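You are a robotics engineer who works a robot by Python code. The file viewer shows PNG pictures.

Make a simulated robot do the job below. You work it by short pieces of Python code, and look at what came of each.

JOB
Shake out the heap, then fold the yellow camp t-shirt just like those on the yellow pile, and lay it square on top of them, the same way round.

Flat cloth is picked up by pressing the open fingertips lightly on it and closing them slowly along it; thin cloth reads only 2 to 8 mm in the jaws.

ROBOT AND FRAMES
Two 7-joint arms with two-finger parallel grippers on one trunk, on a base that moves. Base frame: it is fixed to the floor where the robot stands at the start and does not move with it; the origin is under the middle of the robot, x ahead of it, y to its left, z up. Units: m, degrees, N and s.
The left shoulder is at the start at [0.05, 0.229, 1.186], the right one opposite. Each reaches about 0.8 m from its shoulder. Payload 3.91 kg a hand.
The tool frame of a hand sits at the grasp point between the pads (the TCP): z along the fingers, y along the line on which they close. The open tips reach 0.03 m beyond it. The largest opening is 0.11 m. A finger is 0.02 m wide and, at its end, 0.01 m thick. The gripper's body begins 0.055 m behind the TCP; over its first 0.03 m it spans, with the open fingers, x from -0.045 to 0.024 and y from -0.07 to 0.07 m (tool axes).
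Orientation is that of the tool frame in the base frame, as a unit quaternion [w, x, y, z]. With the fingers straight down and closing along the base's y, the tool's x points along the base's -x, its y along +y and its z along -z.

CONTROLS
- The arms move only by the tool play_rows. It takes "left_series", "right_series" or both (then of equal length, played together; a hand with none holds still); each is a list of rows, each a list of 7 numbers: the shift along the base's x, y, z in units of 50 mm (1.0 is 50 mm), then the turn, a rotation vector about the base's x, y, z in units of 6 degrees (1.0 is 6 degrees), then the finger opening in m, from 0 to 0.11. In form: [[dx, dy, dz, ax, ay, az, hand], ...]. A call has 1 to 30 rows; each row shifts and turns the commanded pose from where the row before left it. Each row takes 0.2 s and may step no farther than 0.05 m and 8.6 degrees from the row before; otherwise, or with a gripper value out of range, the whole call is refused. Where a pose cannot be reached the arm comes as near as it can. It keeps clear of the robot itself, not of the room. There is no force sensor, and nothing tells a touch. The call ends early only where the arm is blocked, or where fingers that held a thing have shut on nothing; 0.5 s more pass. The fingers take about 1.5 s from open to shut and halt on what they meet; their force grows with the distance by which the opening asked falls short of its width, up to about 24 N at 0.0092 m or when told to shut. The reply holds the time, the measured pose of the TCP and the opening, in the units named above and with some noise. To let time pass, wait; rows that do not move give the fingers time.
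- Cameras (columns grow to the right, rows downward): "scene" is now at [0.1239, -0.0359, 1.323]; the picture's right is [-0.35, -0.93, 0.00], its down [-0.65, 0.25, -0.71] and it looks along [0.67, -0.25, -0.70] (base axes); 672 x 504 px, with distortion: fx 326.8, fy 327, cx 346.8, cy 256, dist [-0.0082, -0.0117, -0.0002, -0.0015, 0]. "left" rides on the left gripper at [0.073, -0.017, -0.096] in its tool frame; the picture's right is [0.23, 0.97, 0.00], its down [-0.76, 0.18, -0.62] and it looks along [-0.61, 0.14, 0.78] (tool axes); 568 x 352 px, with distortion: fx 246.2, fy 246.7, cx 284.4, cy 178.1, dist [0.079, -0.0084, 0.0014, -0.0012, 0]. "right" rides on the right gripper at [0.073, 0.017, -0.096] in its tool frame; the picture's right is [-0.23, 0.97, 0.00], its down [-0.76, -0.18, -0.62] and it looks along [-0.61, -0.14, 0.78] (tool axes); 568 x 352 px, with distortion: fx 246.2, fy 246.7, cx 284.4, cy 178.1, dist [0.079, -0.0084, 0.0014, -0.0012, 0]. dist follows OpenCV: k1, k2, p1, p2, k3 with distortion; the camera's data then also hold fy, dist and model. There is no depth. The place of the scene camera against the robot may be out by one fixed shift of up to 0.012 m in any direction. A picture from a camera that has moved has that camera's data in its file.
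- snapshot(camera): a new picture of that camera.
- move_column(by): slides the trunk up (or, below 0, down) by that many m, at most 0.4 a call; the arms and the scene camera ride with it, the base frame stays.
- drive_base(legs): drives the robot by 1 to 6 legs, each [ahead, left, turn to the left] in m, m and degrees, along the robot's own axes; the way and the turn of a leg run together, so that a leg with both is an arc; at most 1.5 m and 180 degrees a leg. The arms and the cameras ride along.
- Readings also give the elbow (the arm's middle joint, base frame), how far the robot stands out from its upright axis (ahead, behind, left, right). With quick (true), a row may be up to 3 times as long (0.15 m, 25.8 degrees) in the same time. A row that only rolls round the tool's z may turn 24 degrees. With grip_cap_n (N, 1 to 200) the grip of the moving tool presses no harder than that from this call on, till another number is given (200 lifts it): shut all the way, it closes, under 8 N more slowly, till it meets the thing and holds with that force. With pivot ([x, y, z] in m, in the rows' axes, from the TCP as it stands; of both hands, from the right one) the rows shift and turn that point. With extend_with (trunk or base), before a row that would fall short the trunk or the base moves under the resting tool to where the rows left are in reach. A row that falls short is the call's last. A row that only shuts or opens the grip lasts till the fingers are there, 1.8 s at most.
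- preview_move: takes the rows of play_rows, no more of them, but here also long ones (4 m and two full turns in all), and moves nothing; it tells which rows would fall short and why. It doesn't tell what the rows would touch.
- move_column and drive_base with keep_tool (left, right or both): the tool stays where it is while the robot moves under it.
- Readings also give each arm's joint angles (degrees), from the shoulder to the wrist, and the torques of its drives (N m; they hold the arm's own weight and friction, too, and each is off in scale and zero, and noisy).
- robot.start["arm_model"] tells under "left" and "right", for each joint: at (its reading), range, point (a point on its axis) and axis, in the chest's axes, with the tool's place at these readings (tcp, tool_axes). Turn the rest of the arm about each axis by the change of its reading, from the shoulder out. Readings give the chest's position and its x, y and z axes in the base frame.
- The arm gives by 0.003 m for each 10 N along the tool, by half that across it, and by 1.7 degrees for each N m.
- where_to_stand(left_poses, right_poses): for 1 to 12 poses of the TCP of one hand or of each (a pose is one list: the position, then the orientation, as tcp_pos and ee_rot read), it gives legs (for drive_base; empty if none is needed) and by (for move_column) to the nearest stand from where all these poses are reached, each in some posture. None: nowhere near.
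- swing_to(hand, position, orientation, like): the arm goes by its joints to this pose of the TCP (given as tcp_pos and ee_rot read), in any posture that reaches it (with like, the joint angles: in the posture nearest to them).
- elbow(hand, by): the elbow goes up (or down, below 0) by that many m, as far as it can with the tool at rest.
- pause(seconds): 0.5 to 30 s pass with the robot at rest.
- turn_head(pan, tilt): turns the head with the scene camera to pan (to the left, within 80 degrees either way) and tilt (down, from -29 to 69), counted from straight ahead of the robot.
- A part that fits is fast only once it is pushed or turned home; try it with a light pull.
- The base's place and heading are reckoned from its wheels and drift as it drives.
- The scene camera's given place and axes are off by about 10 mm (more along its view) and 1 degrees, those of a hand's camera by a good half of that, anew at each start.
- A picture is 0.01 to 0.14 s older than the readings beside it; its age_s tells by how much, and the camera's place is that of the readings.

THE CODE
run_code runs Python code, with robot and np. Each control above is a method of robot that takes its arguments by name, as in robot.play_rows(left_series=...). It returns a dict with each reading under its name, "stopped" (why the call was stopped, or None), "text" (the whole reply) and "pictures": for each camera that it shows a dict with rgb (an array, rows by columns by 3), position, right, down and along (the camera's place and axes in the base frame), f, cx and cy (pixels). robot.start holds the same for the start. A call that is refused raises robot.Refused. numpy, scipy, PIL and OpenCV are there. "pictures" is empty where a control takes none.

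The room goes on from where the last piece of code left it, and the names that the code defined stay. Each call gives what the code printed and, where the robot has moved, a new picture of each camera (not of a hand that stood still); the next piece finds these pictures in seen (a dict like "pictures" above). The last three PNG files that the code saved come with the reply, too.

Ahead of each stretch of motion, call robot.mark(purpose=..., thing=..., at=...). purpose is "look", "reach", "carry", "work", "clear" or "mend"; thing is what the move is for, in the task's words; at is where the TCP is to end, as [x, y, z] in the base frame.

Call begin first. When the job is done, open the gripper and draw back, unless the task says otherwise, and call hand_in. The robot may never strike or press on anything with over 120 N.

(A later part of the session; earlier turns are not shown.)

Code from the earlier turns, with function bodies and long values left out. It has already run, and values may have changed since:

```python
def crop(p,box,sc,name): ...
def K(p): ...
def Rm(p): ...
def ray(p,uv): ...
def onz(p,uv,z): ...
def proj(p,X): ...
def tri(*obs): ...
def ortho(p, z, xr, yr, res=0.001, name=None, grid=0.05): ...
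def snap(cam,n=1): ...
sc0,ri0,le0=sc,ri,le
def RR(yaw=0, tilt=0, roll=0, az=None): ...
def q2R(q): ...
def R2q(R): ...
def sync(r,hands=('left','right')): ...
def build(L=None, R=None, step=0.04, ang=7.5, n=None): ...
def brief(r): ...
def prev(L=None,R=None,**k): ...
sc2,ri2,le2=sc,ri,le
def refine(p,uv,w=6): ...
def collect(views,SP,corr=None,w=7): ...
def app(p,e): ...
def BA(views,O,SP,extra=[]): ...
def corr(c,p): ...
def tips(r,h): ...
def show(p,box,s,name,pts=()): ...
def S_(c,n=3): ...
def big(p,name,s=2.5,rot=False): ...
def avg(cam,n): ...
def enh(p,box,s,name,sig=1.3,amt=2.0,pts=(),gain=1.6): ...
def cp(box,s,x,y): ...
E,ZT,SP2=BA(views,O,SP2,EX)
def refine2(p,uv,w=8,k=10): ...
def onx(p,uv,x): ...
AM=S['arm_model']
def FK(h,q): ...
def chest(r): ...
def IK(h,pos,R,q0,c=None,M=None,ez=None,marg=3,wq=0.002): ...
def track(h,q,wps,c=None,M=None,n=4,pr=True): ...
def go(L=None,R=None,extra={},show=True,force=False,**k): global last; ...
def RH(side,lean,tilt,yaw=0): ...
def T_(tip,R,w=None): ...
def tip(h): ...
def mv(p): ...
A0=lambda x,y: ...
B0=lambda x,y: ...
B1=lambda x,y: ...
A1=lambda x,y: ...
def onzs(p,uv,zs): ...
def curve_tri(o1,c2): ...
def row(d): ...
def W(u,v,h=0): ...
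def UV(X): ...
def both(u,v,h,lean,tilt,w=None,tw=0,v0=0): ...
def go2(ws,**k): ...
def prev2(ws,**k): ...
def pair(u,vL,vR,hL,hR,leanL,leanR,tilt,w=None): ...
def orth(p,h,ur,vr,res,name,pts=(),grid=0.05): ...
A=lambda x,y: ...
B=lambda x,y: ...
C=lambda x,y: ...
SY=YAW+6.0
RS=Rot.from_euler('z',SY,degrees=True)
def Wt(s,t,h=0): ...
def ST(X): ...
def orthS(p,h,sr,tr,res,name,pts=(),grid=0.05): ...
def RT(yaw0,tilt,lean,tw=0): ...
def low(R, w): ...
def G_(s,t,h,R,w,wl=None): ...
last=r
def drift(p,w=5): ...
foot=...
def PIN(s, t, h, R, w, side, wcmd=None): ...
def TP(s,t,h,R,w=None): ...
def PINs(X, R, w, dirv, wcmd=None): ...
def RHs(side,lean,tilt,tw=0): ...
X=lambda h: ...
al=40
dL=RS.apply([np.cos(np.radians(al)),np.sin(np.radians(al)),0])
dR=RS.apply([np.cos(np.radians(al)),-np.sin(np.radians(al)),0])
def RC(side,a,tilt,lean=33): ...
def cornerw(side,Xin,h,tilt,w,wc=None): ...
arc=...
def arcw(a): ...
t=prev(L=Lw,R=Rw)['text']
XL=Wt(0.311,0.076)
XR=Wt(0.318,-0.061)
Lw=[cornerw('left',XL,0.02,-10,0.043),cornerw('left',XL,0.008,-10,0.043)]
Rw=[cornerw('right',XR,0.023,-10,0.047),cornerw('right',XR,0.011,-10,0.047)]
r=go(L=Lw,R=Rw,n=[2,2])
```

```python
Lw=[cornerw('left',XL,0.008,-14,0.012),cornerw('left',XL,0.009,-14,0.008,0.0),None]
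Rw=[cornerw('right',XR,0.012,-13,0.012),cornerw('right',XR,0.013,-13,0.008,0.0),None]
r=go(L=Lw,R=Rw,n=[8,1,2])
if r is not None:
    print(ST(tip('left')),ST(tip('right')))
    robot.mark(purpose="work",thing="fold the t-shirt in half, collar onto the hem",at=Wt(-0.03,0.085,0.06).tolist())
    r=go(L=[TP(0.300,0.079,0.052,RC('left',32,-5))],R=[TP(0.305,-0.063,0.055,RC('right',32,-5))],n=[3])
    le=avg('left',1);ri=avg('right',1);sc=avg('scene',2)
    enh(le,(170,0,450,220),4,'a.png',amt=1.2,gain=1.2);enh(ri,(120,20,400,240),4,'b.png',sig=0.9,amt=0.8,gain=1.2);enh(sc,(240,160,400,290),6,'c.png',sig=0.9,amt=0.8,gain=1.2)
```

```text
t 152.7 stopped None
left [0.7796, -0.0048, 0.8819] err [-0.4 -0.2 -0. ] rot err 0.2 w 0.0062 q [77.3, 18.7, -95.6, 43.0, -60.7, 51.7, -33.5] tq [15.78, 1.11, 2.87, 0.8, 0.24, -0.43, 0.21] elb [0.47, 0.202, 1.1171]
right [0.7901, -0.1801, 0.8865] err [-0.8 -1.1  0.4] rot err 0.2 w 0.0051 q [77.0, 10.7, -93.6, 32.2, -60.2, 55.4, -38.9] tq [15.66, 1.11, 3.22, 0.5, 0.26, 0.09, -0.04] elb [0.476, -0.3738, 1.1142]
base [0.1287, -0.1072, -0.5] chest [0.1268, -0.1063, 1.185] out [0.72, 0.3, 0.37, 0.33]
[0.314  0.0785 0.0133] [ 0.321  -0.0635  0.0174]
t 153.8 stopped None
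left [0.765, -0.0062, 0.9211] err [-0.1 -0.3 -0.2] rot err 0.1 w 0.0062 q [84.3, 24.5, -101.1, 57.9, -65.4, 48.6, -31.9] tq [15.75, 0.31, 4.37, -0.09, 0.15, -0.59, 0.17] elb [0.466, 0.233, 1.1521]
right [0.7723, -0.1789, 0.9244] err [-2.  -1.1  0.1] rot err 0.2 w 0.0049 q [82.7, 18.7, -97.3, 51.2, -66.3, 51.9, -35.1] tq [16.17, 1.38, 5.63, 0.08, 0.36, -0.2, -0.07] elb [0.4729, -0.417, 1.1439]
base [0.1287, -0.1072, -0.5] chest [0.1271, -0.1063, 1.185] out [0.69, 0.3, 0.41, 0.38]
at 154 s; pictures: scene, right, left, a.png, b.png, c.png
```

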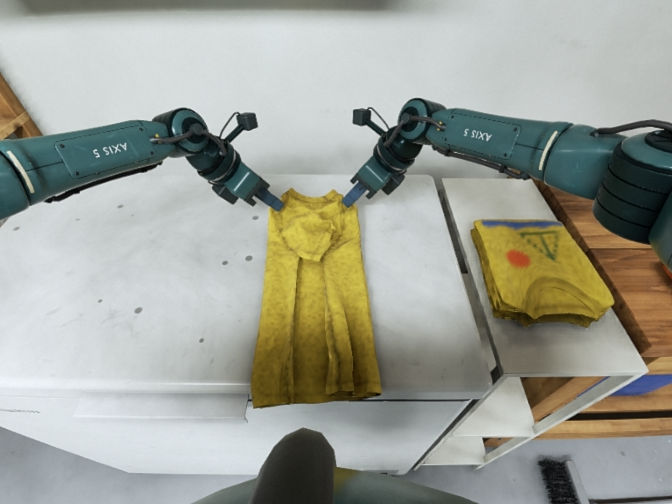

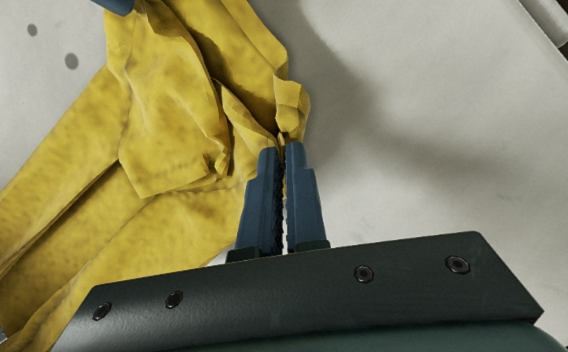

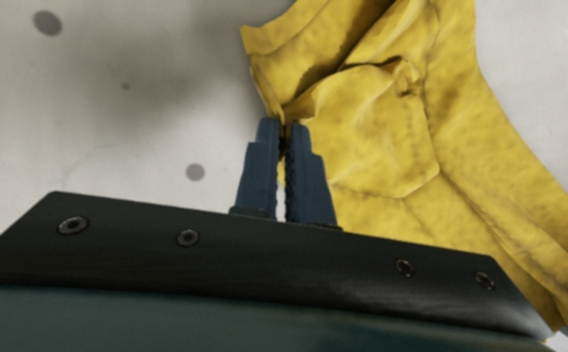

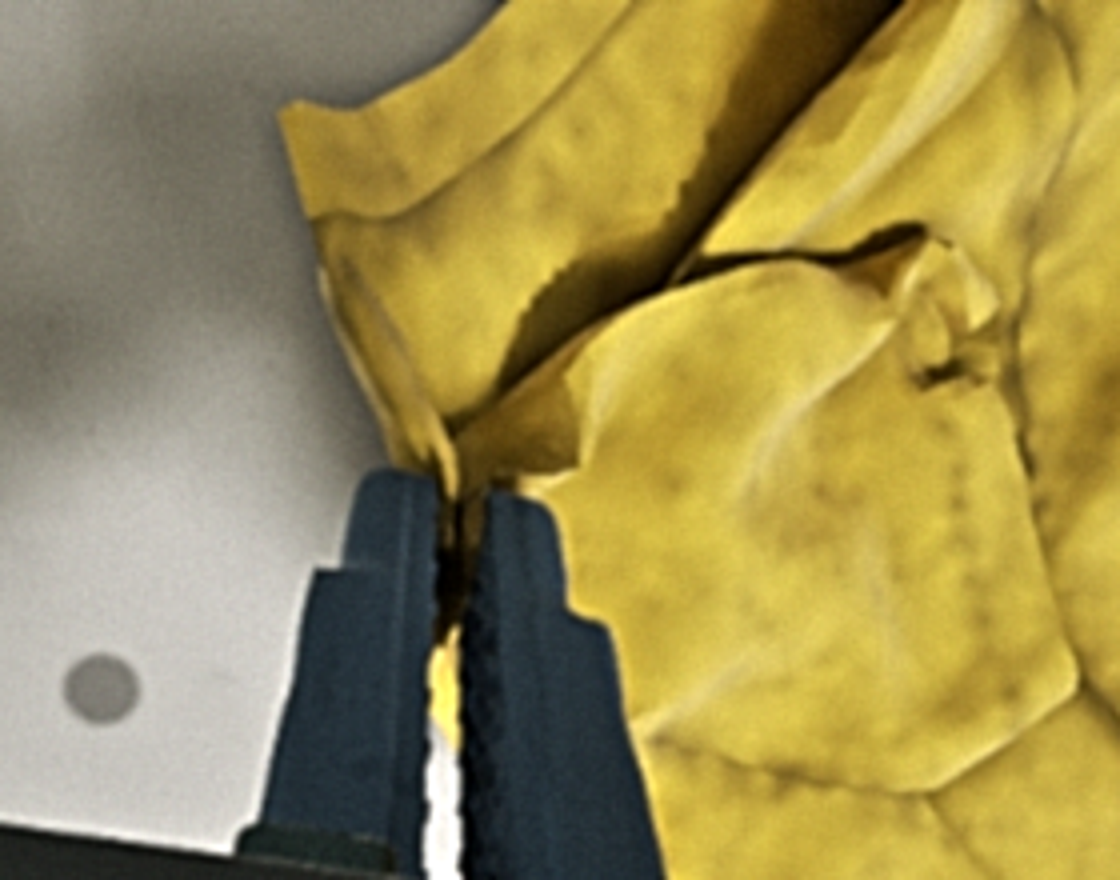

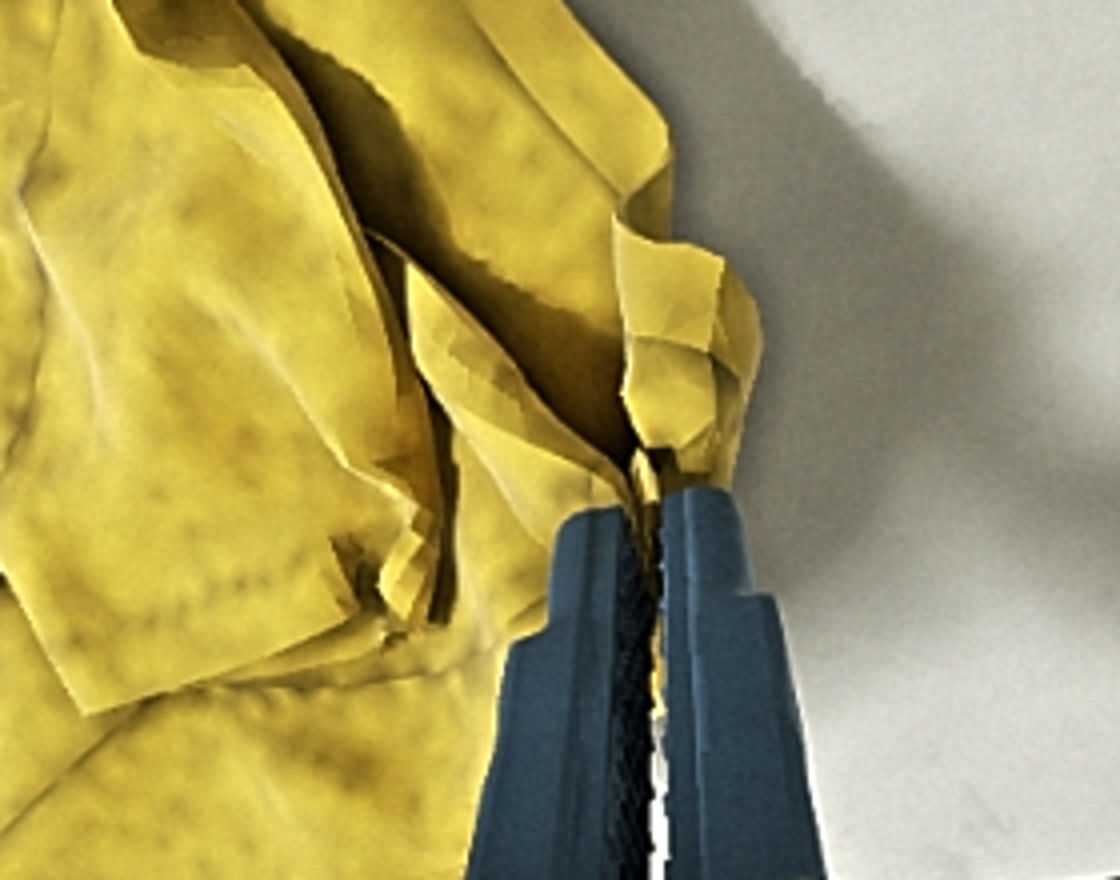

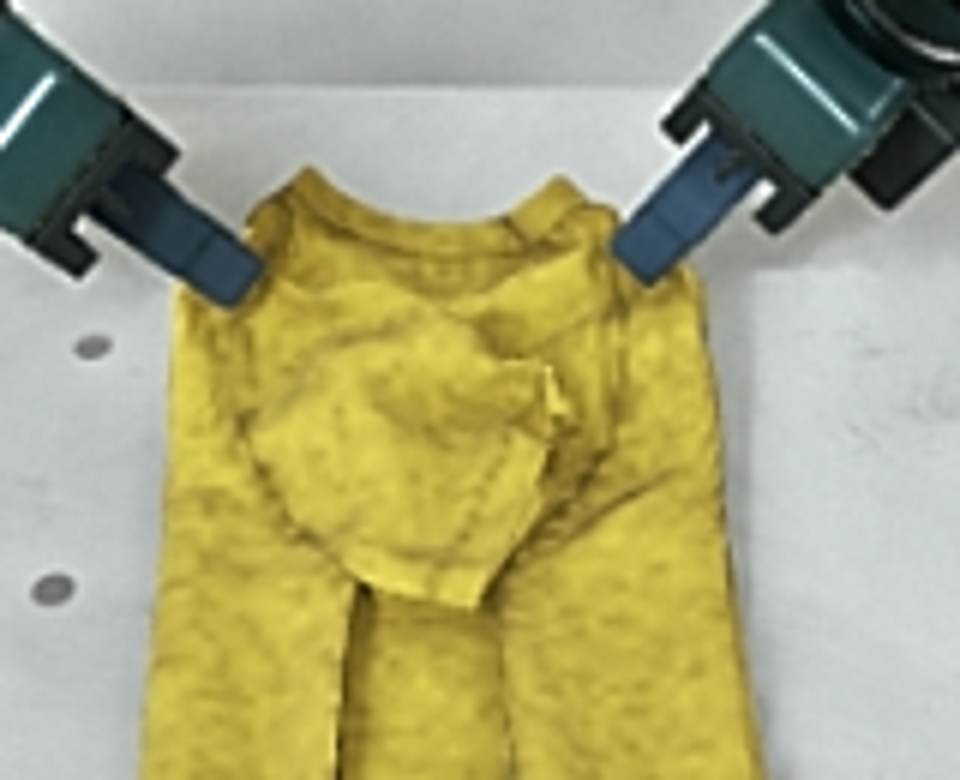

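```python
def arcw(a):
    s,h,aa,tl,hw=a;f=(0.32-s)/0.37;tc=0.008+0.0115*f
    return TP(s,tc+hw,h,RC('left',aa,tl)),TP(s+0.003,tc-hw,h+0.003,RC('right',aa,tl))
ws=[arcw(a) for a in [(0.245,0.12,18,8,0.076),(0.14,0.165,0,22,0.079),(0.07,0.145,-14,30,0.079)]]
r=go2(ws,step=0.03)
if r is not None:
    sc=avg('scene',2);enh(sc,(220,190,420,420),4.5,'c.png',sig=0.9,amt=0.8,gain=1.2)
```

```text
t 156.4 stopped None
left [0.5333, 0.0078, 1.0104] err [ 0.1 -0.3 -0.6] rot err 0.3 w 0.0046 q [98.5, 62.1, -107.5, 128.1, -93.7, 36.4, -45.7] tq [7.88, 0.21, 5.04, 0.26, 0.08, -0.91, 0.12] elb [0.3389, 0.3871, 1.2031]
right [0.5399, -0.1891, 1.0135] err [-1.1 -1.5 -0.5] rot err 0.3 w 0.0046 q [96.6, 55.4, -104.7, 125.2, -94.1, 36.6, -44.2] tq [9.95, 0.9, 6.12, 0.31, 0.06, -0.47, -0.08] elb [0.3669, -0.5801, 1.2019]
base [0.1288, -0.1072, -0.5] chest [0.1274, -0.1063, 1.1856] out [0.46, 0.3, 0.56, 0.54]
at 157 s; pictures: scene, right, left, c.png
```

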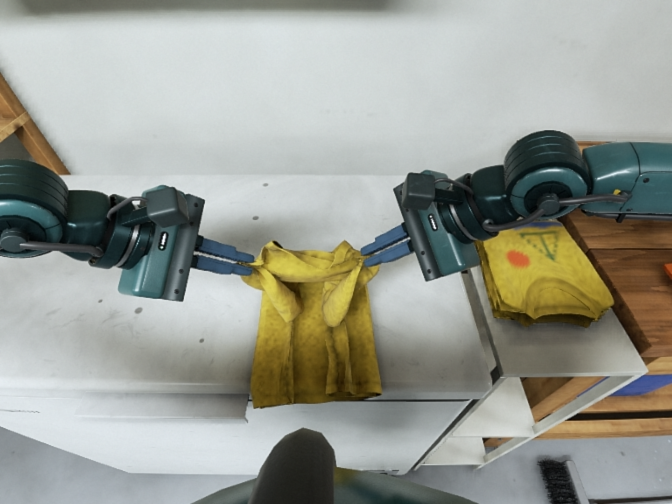

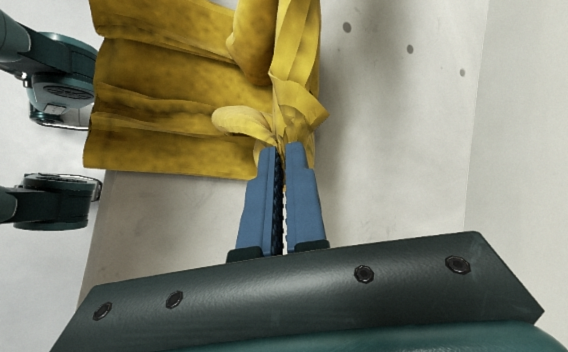

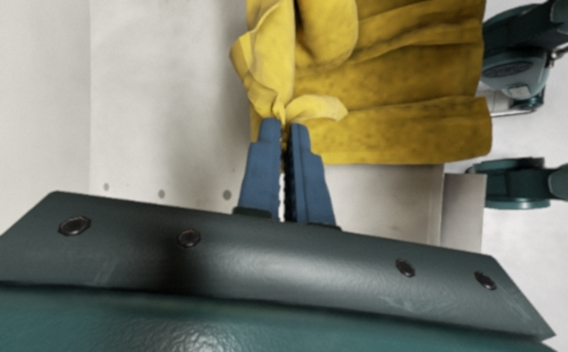

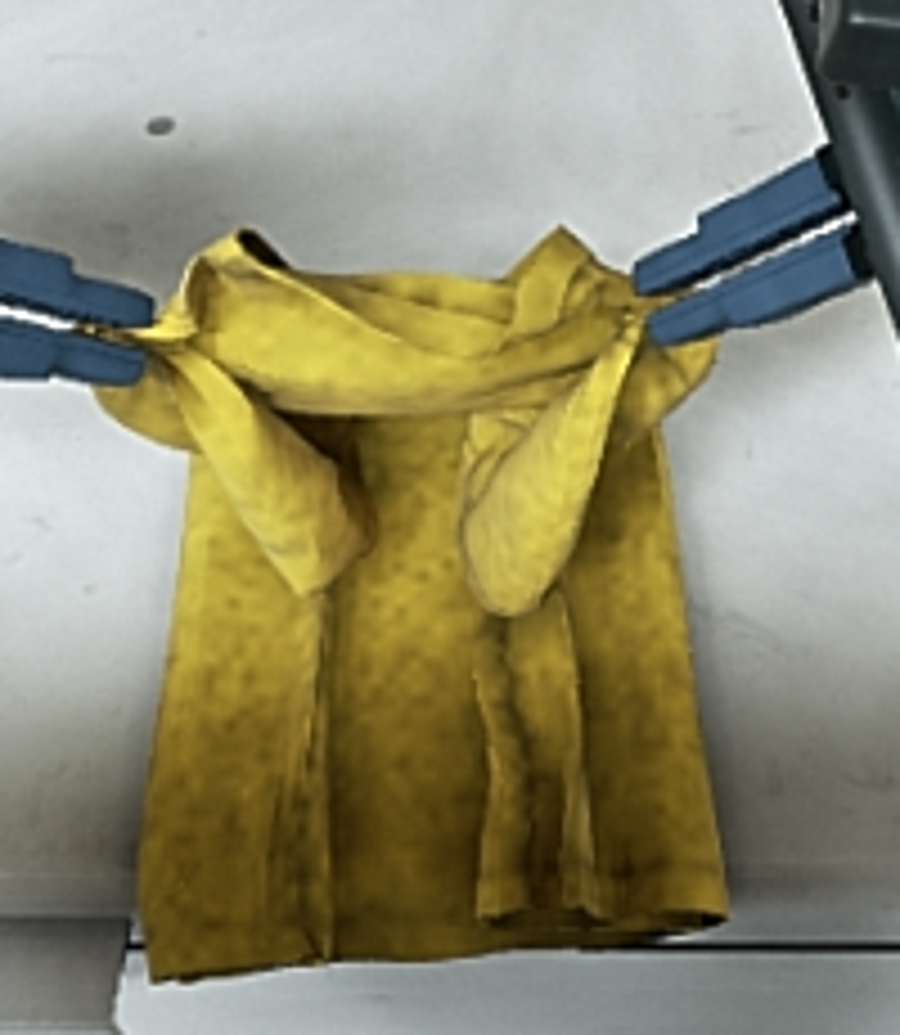

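```python
ws=[arcw(a) for a in [(0.012,0.098,-24,33,0.081),(-0.025,0.055,-30,33,0.081),(-0.038,0.034,-32,30,0.081)]]
r=go2(ws,step=0.02)
if r is not None:
    sc=avg('scene',3);enh(sc,(220,250,420,440),5,'c.png',sig=0.9,amt=0.8,gain=1.2)
    _=orthS(sc,0.025,(-0.12,0.22),(-0.15,0.19),0.0004,'a.png')
```

```text
t 159.3 stopped None
left [0.431, 0.0121, 0.9] err [-0.3 -0.5  0. ] rot err 0.2 w 0.0046 q [83.9, 66.0, -118.7, 133.0, -101.0, 25.6, -67.9] tq [7.17, 0.86, 3.61, 3.08, 0.11, -0.62, 0.16] elb [0.319, 0.3981, 1.1608]
right [0.437, -0.1922, 0.9027] err [-2.3 -1.9 -0.3] rot err 0.2 w 0.0043 q [82.5, 58.4, -115.4, 131.0, -103.6, 26.6, -62.8] tq [8.11, 1.85, 5.25, 2.95, 0.0, -0.45, 0.05] elb [0.3509, -0.5898, 1.154]
base [0.1287, -0.1072, -0.5] chest [0.1269, -0.1064, 1.1861] out [0.36, 0.3, 0.57, 0.55]
at 160 s; pictures: scene, right, left, c.png, a.png
```

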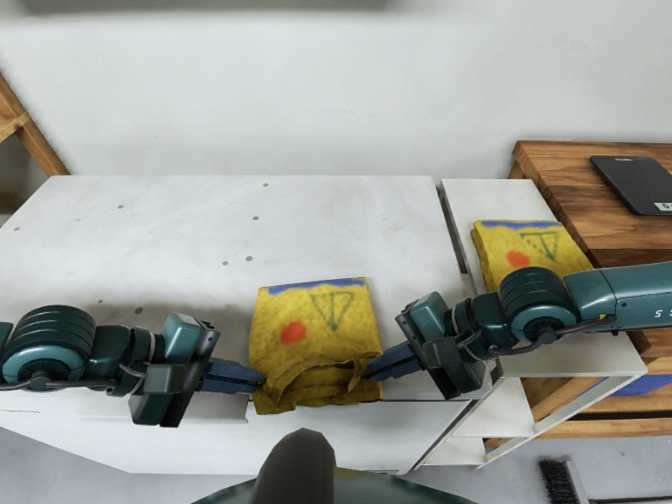

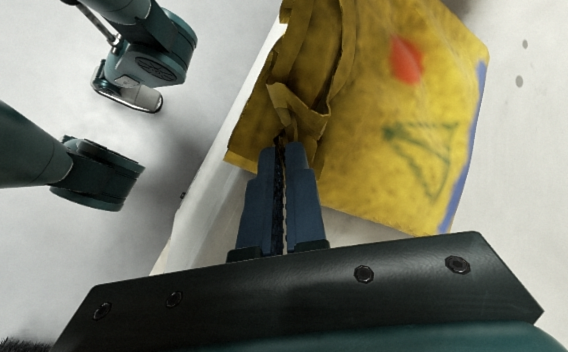

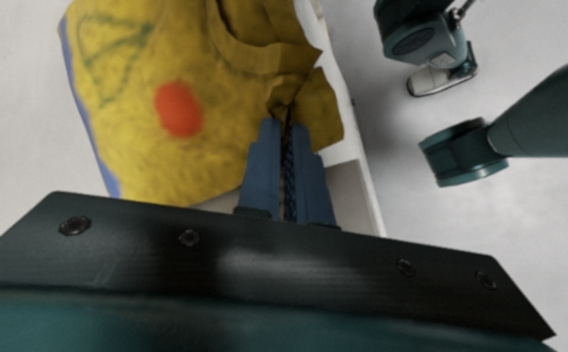

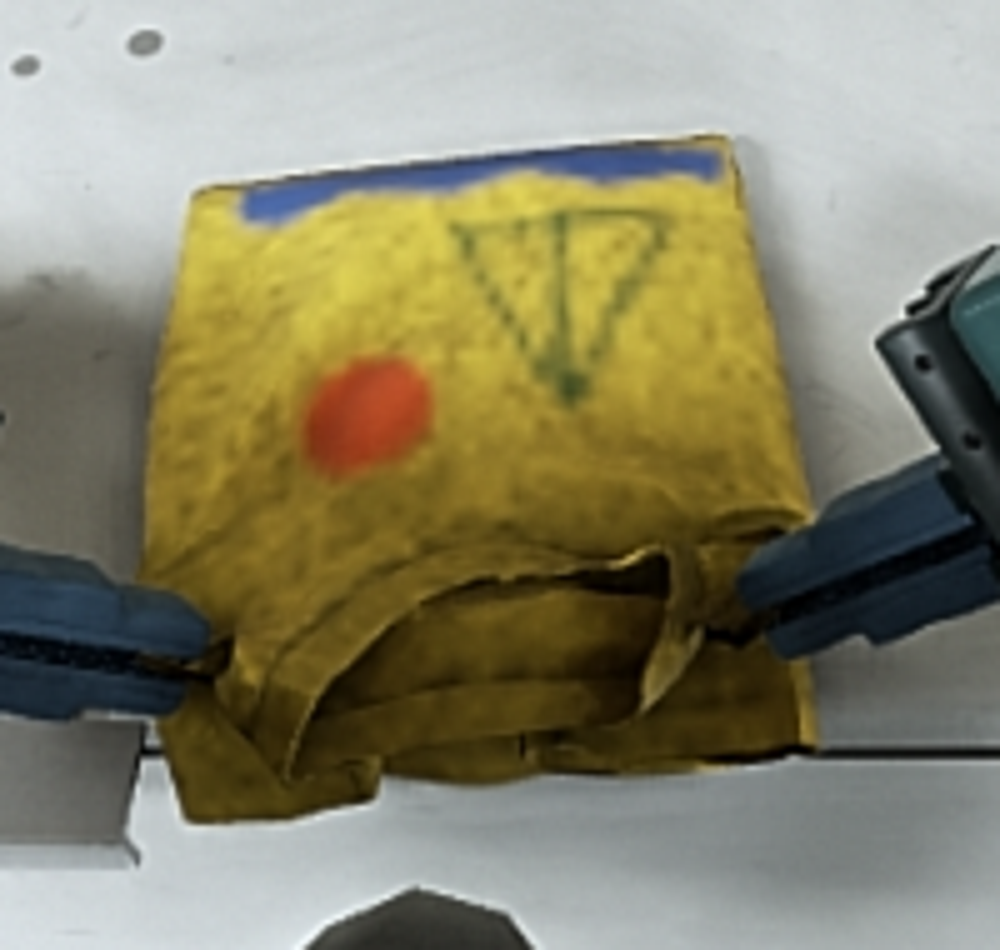

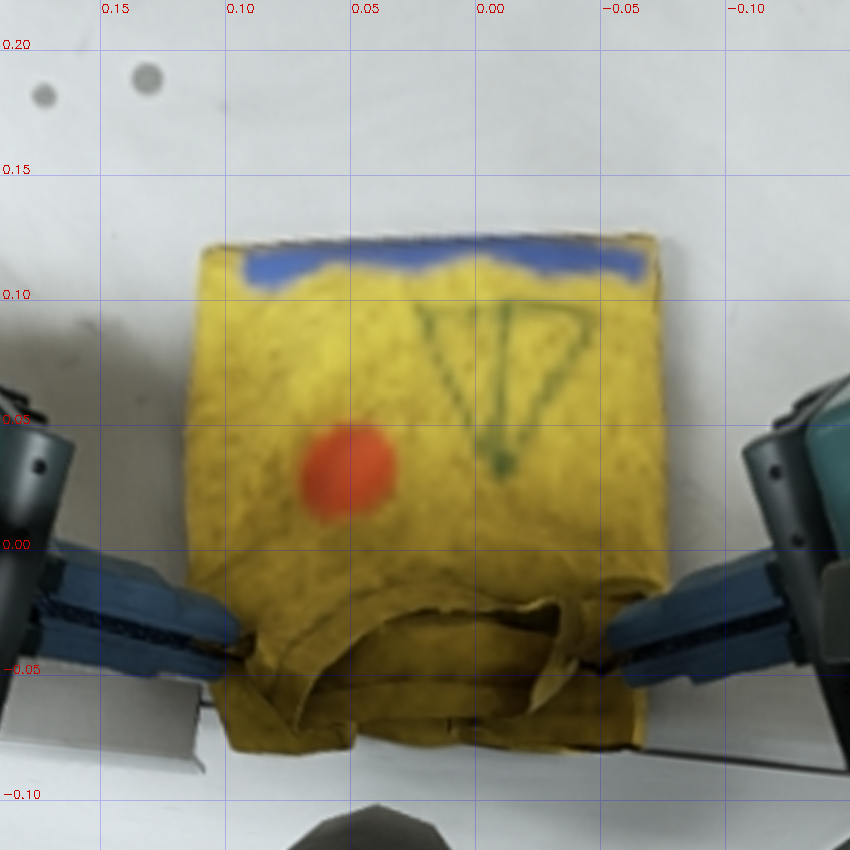

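```python
def pr(s,hw,h,aa,tl,w,tc=0.0195,lean=33): return TP(s,tc+hw,h,RC('left',aa,tl,lean),w),TP(s,tc-hw,h+0.003,RC('right',aa,tl,lean),w)
ws=[pr(-0.047,0.079,0.029,-32,28,0.0),pr(-0.053,0.082,0.027,-32,26,0.018),pr(-0.072,0.088,0.028,-32,24,0.022),pr(-0.075,0.125,0.06,-25,24,0.035)]
robot.mark(purpose="clear",thing="shoulders of the t-shirt",at=ws[-1][0][0].tolist())
r=go2(ws,n=[2,3,2,2])
if r is not None:
    sc=avg('scene',3);enh(sc,(220,250,420,440),5,'c.png',sig=0.9,amt=0.8,gain=1.2)
    _=orthS(sc,0.022,(-0.12,0.22),(-0.15,0.19),0.0004,'a.png')
```

```text
t 161.9 stopped None
left [0.3929, 0.0552, 0.9273] err [-0.   0.6  0.1] rot err 0.1 w 0.0348 q [87.1, 81.4, -118.2, 142.6, -97.8, 34.6, -66.6] tq [4.39, 0.63, 3.3, 2.6, 0.28, -0.65, 0.11] elb [0.242, 0.4261, 1.1729]
right [0.398, -0.2351, 0.9304] err [-2.  -1.6  0.2] rot err 0.2 w 0.0351 q [87.4, 71.7, -116.9, 141.8, -102.2, 34.1, -57.7] tq [6.82, 1.94, 4.71, 2.74, 0.2, -0.41, -0.08] elb [0.289, -0.6249, 1.172]
base [0.1287, -0.1072, -0.5] chest [0.1272, -0.1063, 1.1861] out [0.32, 0.3, 0.6, 0.58]
at 162 s; pictures: scene, right, left, c.png, a.png
```

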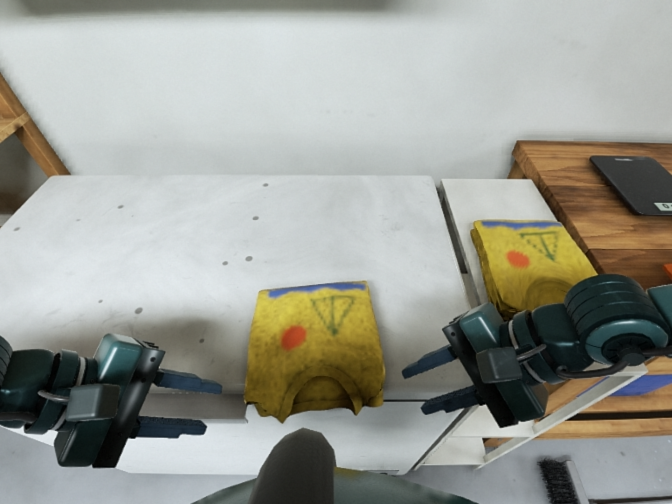

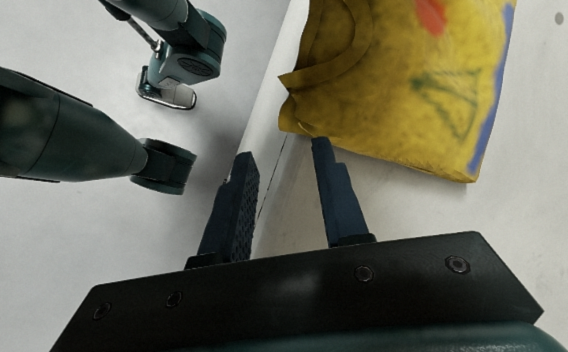

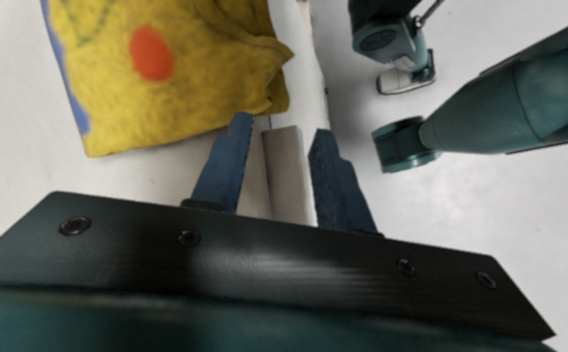

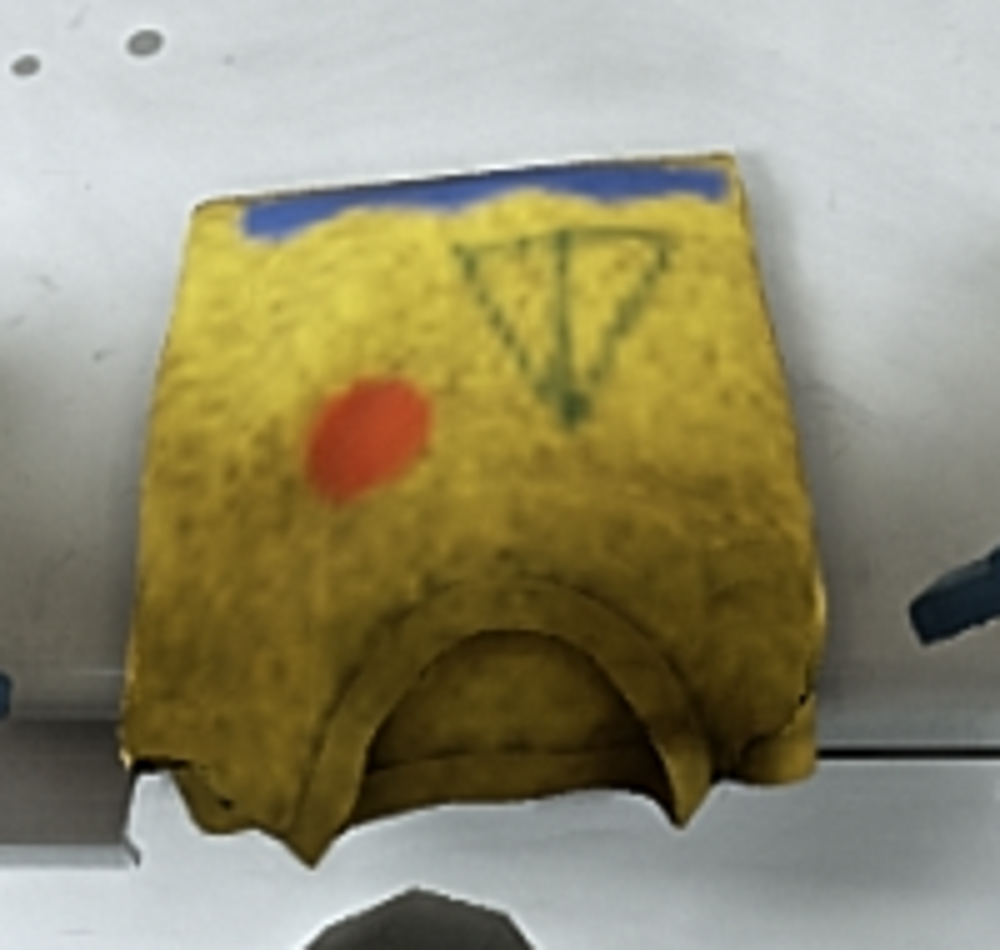

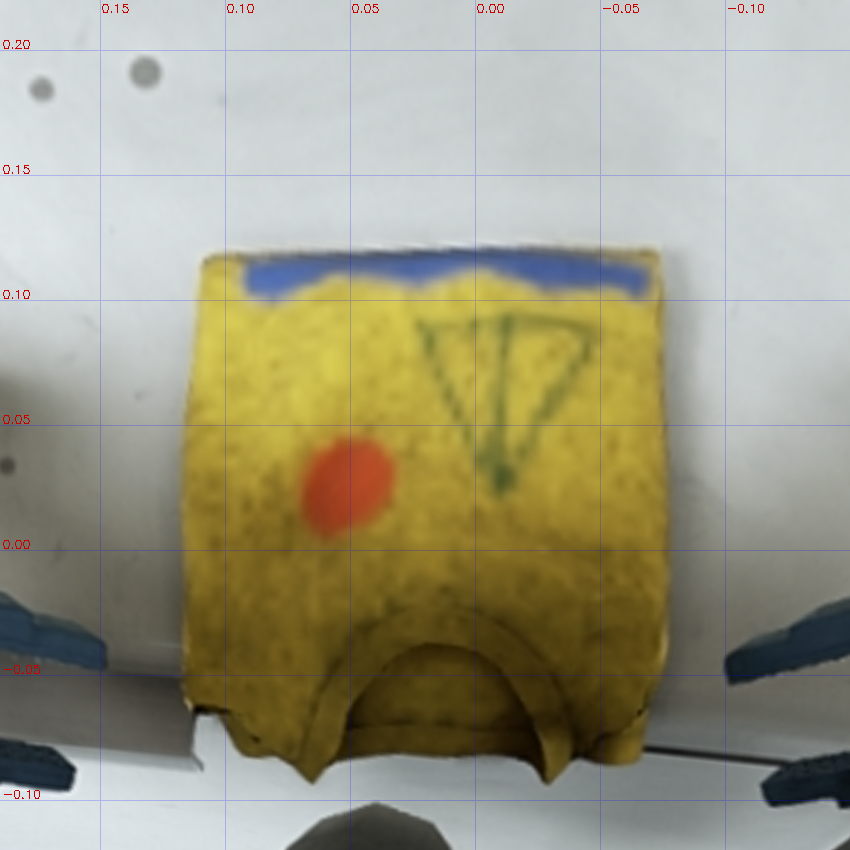

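```python
sc17=avg('scene',4);le17=avg('left',3);ri17=avg('right',3)
s0=corr('scene',sc0)
print('broom',onz(s0,[(497,390),(517,384),(540,463),(566,455),(670,368)],0.03).round(3).tolist())
r0=corr('right',ri2);print('broom',onz(r0,[(168,45),(146,50),(148,0),(122,0)],0.03).round(3).tolist())
enh(le17,(180,0,340,150),6,'a.png',amt=1.2,gain=1.3);enh(ri17,(240,0,400,170),6,'b.png',sig=0.9,amt=0.8,gain=1.3)
A=lambda x,y:(sc17,cp((220,250),5,x,y))
print('collarL',ST(tri(A(313,867),(le17,(295,55)))[0]));print('collarR',ST(tri(A(682,829),(ri17,(277,77)))[0]))
print('hemL',ST(tri(A(200,830),(le17,(287,111)))[0]));print('hemR',ST(tri(A(815,775),(ri17,(279,129)))[0]))
print('farL',ST(tri(A(197,207),(le17,(87,156)))[0]));print('farR',ST(tri(A(735,155),(ri17,(476,182)))[0]))
print('sun',ST(tri(A(368,437),(le17,(151,53)))[0]))
```

```text
broom [[0.404, -0.798, 0.03], [0.394, -0.89, 0.03], [0.139, -0.77, 0.03], [0.123, -0.875, 0.03], [0.195, -1.558, 0.03]]
broom [[0.402, -0.799, 0.03], [0.401, -0.899, 0.03], [0.252, -0.793, 0.03], [0.235, -0.887, 0.03]]
collarL [-0.0836  0.0701 -0.012 ]
collarR [-0.0832 -0.0305 -0.0084]
hemL [-0.0627  0.106  -0.0345]
hemR [-0.0686 -0.0713 -0.0209]
farL [0.1153 0.108  0.0229]
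farR [ 0.1163 -0.0751  0.0295]
sun [0.0206 0.0502 0.0304]
at 162 s; pictures: a.png, b.png
```

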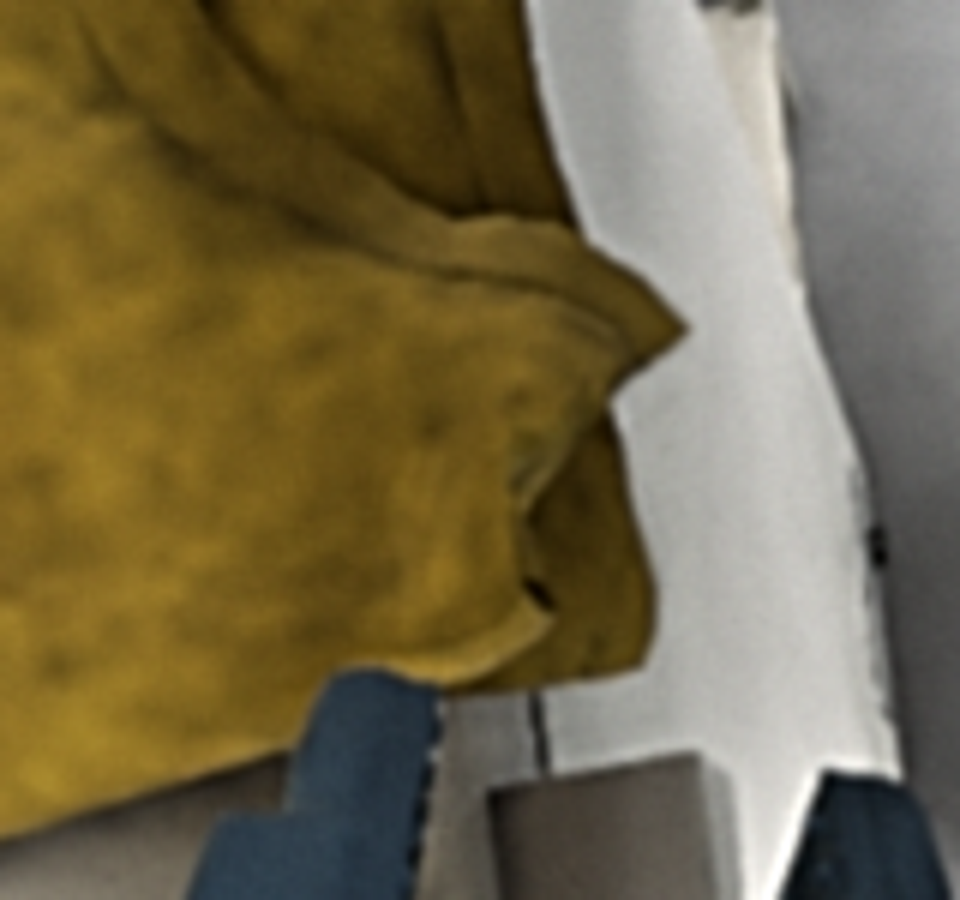

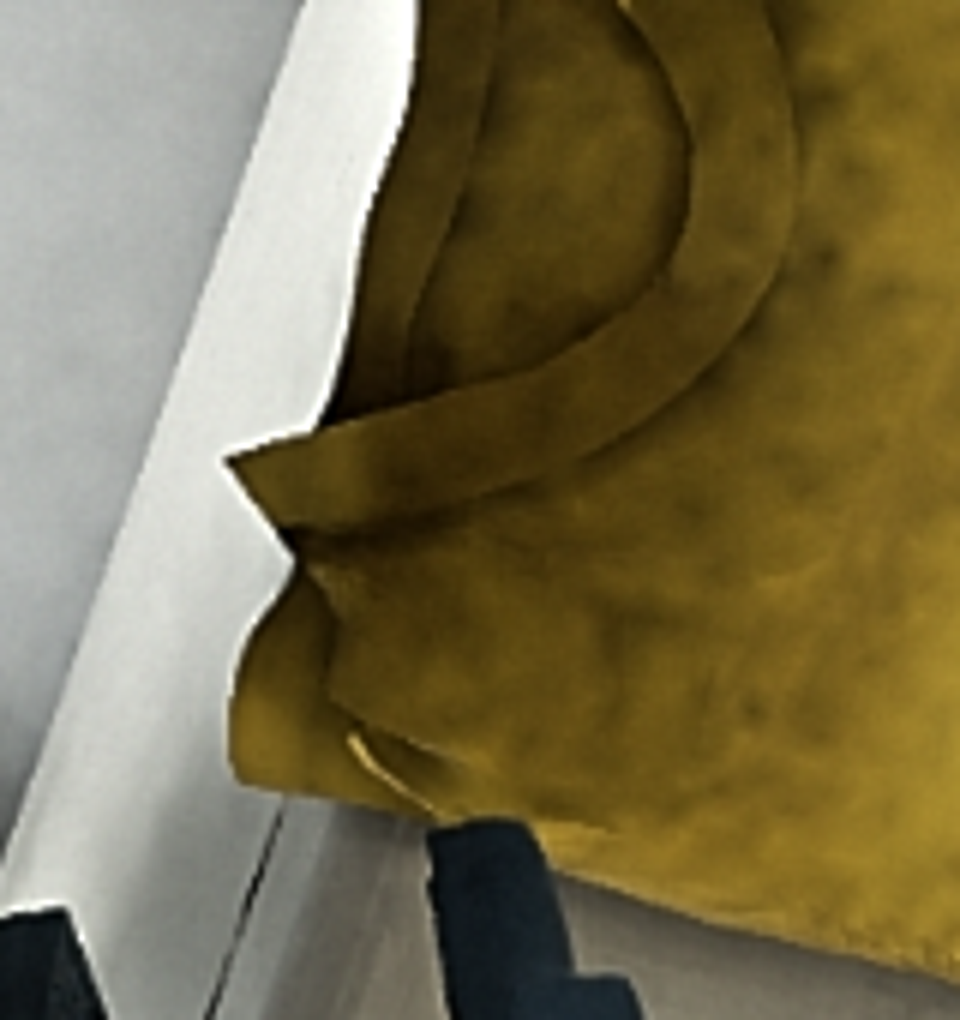

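```python
def RK(side,yw,pitch,base=None):
    # fingers ahead, turned inward by yw, pitched down; camera on the inner side
    b=SY if base is None else base
    return RH(side,0,90-pitch,b+(-yw if side=='left' else yw))
robot.mark(purpose="reach",thing="open end of the folded t-shirt",at=Wt(-0.08,0.085,0.0).tolist())
r=robot.drive_base(legs=[[-0.17,0.01,0]],keep_tool='both');last=r;sync(r);brief(r)
Lw=[TP(-0.115,0.115,0.03,RK('left',42,35),0.055),TP(-0.112,0.098,0.0,RK('left',24,18),0.07)]
Rw=[TP(-0.12,-0.078,0.033,RK('right',42,35),0.055),TP(-0.12,-0.062,0.005,RK('right',24,18),0.07)]
_=track('left',last['left_joint angles'],Lw);_=track('right',last['right_joint angles'],Rw)
prev(L=Lw,R=Rw)
```

```text
t 165.9 stopped None
left [0.3959, 0.0547, 0.9269] err [0. 0. 0.] rot err 0.0 w 0.0348 q [89.2, 58.3, -110.2, 108.9, -66.7, 38.4, -87.6] tq [9.6, 1.16, 5.2, 1.05, 0.31, -0.56, 0.15] elb [0.189, 0.3861, 1.1751]
right [0.4011, -0.2354, 0.9298] err [0. 0. 0.] rot err 0.0 w 0.0351 q [86.8, 55.6, -106.3, 106.7, -66.4, 41.3, -89.0] tq [11.07, 2.12, 6.33, 1.37, 0.28, -0.33, 0.01] elb [0.2001, -0.5711, 1.1679]
base [-0.0397, -0.095, -0.0] chest [-0.0402, -0.0968, 1.1846] out [0.5, 0.3, 0.55, 0.54]
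   [0.338 0.021 0.891] [  10.2   54.4  -46.6  133.2 -161.    42.4  -60.5] (0, 0) elb [0.058 0.376 0.998] wr [0.22  0.122 1.   ]
   [ 0.334 -0.001  0.853] [ -29.8    0.6  -13.5  124.3 -161.    25.4 -116.5] (0, 0) elb [-0.127  0.131  0.906] wr [0.167 0.069 0.912]
   [ 0.338 -0.205  0.894] [  20.2   56.9  -56.7  132.6 -161.    40.3  -56.2] (0, 0) elb [ 0.083 -0.576  1.016] wr [ 0.225 -0.312  1.003]
   [ 0.33  -0.184  0.858] [ -28.9    3.4  -15.4  125.1 -161.    26.5 -114.6] (0, 0) elb [-0.123 -0.339  0.904] wr [ 0.167 -0.262  0.917]
left hand would fall short: row 10 (row 10: the arm would meet the robot's body; short by 0.005 m and 3.0 degrees; another posture of the arm reaches the last pose; with extend_with the robot looks for a place from which the rows are in reach)
at 166 s; pictures: scene, right, left
```

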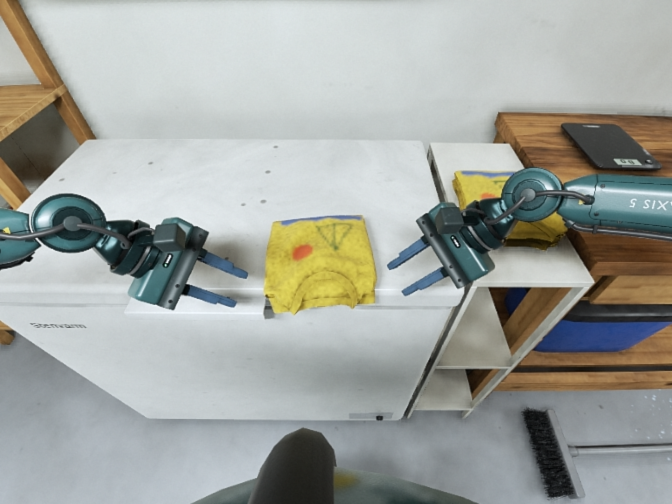

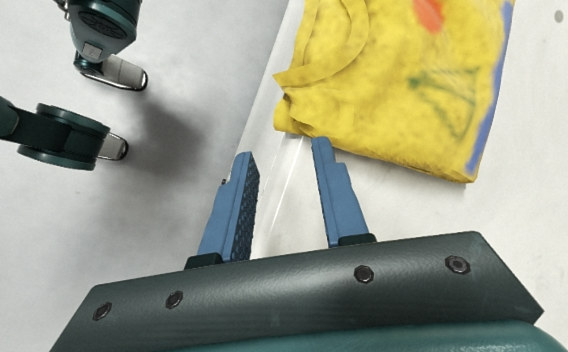

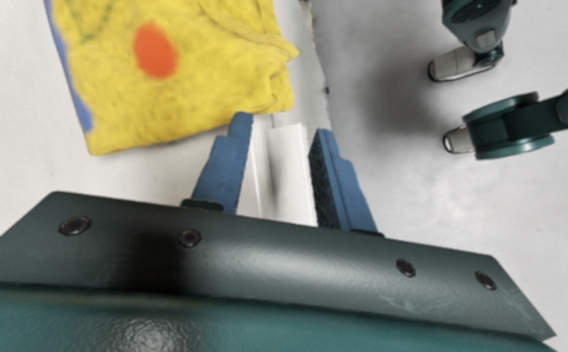

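```python
rgL=np.array(AM['left']['range'])
def best(h,w,c,br):
    out=[]
    for q3 in(-130,-110,-90,-70,-50):
        q0=np.array([-q3-30,40,q3,110,-180-q3,35,-100.]) if br>0 else np.array([-q3-30,40,q3,110,10,-35,70.])
        q,e,ea,pts=IK(h,w[0],w[1],q0,c,np.eye(3),wq=0.01)
        if e<0.002 and ea<1 and np.sign(q[5])==br: out.append((min((q-rgL[:,0]).min(),(rgL[:,1]-q).min()),q,pts[1]))
    return max(out,key=lambda a:a[0]) if out else None
w=TP(-0.05,0.08,0.0,RK('left',33,12))
for bx in(-0.04,-0.12):
    for dz in(0,-0.1,-0.2,-0.3):
        for br in(1,-1):
            b=best('left',w,np.array([bx,-0.097,1.185+dz]),br);print(bx,dz,br,None if b is None else (round(b[0]),b[1].tolist(),b[2].tolist()))
```

```text
-0.04 0 1 (15, [-11.9, 16.1, -21.5, 111.5, -149.3, 17.3, -111.0], [-0.034, 0.211, 0.888])
-0.04 0 -1 (32, [-7.5, 24.7, -29.9, 111.5, 3.2, -14.3, 104.2], [-0.01, 0.252, 0.899])
-0.04 -0.1 1 (3, [-7.6, 17.1, -20.3, 127.8, -161.0, 35.9, -94.3], [-0.011, 0.216, 0.787])
-0.04 -0.1 -1 (16, [6.9, 39.0, -40.8, 127.8, -8.0, -33.2, 132.3], [0.055, 0.317, 0.839])
-0.04 -0.2 1 (3, [4.5, 14.2, -18.4, 138.8, -161.0, 58.5, -88.0], [0.053, 0.202, 0.685])
-0.04 -0.2 -1 (5, [44.2, 53.4, -65.1, 138.8, -2.6, -50.1, 156.1], [0.155, 0.37, 0.848])
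-0.04 -0.3 1 None
-0.04 -0.3 -1 None
-0.12 0 1 (17, [4.1, 17.5, -26.0, 98.1, -147.3, 16.5, -105.5], [-0.031, 0.217, 0.889])
-0.12 0 -1 (46, [8.9, 25.0, -35.7, 98.1, 7.8, -13.2, 108.1], [-0.01, 0.253, 0.905])
-0.12 -0.1 1 (6, [9.0, 20.4, -25.1, 113.4, -158.0, 33.3, -88.2], [-0.006, 0.232, 0.798])
-0.12 -0.1 -1 (31, [20.7, 35.7, -43.5, 113.4, 2.7, -29.1, 128.1], [0.036, 0.302, 0.847])
-0.12 -0.2 1 (6, [21.4, 24.3, -26.5, 122.9, -157.8, 49.8, -76.3], [0.051, 0.252, 0.725])
-0.12 -0.2 -1 (21, [45.5, 46.3, -58.2, 122.9, 8.5, -41.3, 144.7], [0.099, 0.344, 0.834])
-0.12 -0.3 1 (13, [45.1, 34.8, -36.1, 126.0, -150.9, 59.7, -58.1], [0.127, 0.299, 0.712])
-0.12 -0.3 -1 (18, [68.4, 49.4, -64.5, 126.0, 25.1, -48.9, 147.3], [0.134, 0.356, 0.814])
at 166 s; pictures: none, as the robot has not moved
```

```python
for yw,pt in((33,15),(33,22),(38,15),(38,22)):
    Lw=[TP(-0.105,0.125,0.035,RK('left',50,38),0.055),TP(-0.095,0.105,0.0,RK('left',yw,pt),0.07),TP(-0.05,0.08,-0.005,RK('left',yw,pt),0.07),TP(-0.05,0.08,0.02,RK('left',yw,pt),0.02),TP(0.0,0.08,0.26,RK('left',yw,50),0.0)]
    Rw=[TP(-0.11,-0.09,0.038,RK('right',50,38),0.055),TP(-0.105,-0.068,0.005,RK('right',yw,pt),0.07),TP(-0.06,-0.043,0.0,RK('right',yw,pt),0.07),TP(-0.05,-0.043,0.02,RK('right',yw,pt),0.02),TP(0.0,-0.043,0.26,RK('right',yw,50),0.0)]
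    print(yw,pt);prev(L=Lw,R=Rw)
```

```text
33 15
every row is in reach
33 22
every row is in reach
38 15
every row is in reach
38 22
every row is in reach
at 166 s; pictures: scene
```

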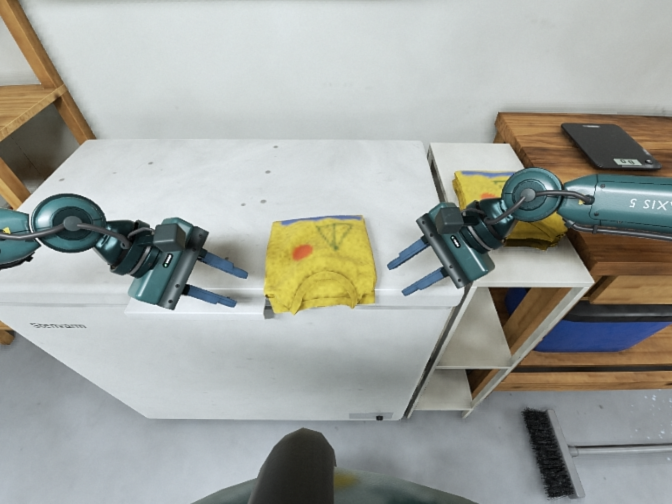

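```python
Lw=[TP(-0.105,0.125,0.035,RK('left',50,38),0.055),TP(-0.098,0.108,-0.003,RK('left',33,14),0.08)]
Rw=[TP(-0.11,-0.09,0.038,RK('right',50,38),0.055),TP(-0.105,-0.072,0.003,RK('right',31,14),0.08)]
r=go(L=Lw,R=Rw)
if r is not None:
    sc18=avg('scene',3);le18=avg('left',4);ri18=avg('right',4)
    enh(le18,(130,0,450,240),4,'a.png',amt=1.2,gain=1.3);enh(ri18,(120,0,440,260),4,'b.png',sig=0.9,amt=0.8,gain=1.3)
```

```text
t 169.0 stopped None
left [0.3492, 0.0141, 0.8483] err [ 0.3  0.3 -0.1] rot err 0.1 w 0.0799 q [-19.5, 26.2, -22.7, 119.2, -163.3, 14.2, -92.1] tq [1.81, 2.57, 0.35, 7.03, -0.01, -0.97, 0.22] elb [-0.0672, 0.262, 0.913]
right [0.3468, -0.1973, 0.8545] err [ 0.3 -0.1  0.1] rot err 0.2 w 0.0802 q [-19.4, 24.8, -23.3, 120.4, -163.4, 16.2, -93.4] tq [2.38, 3.02, 1.67, 7.03, 0.07, -0.74, -0.03] elb [-0.0681, -0.449, 0.91]
base [-0.0398, -0.095, -0.0] chest [-0.0402, -0.0967, 1.1845] out [0.43, 0.3, 0.42, 0.42]
at 169 s; pictures: scene, right, left, a.png, b.png
```

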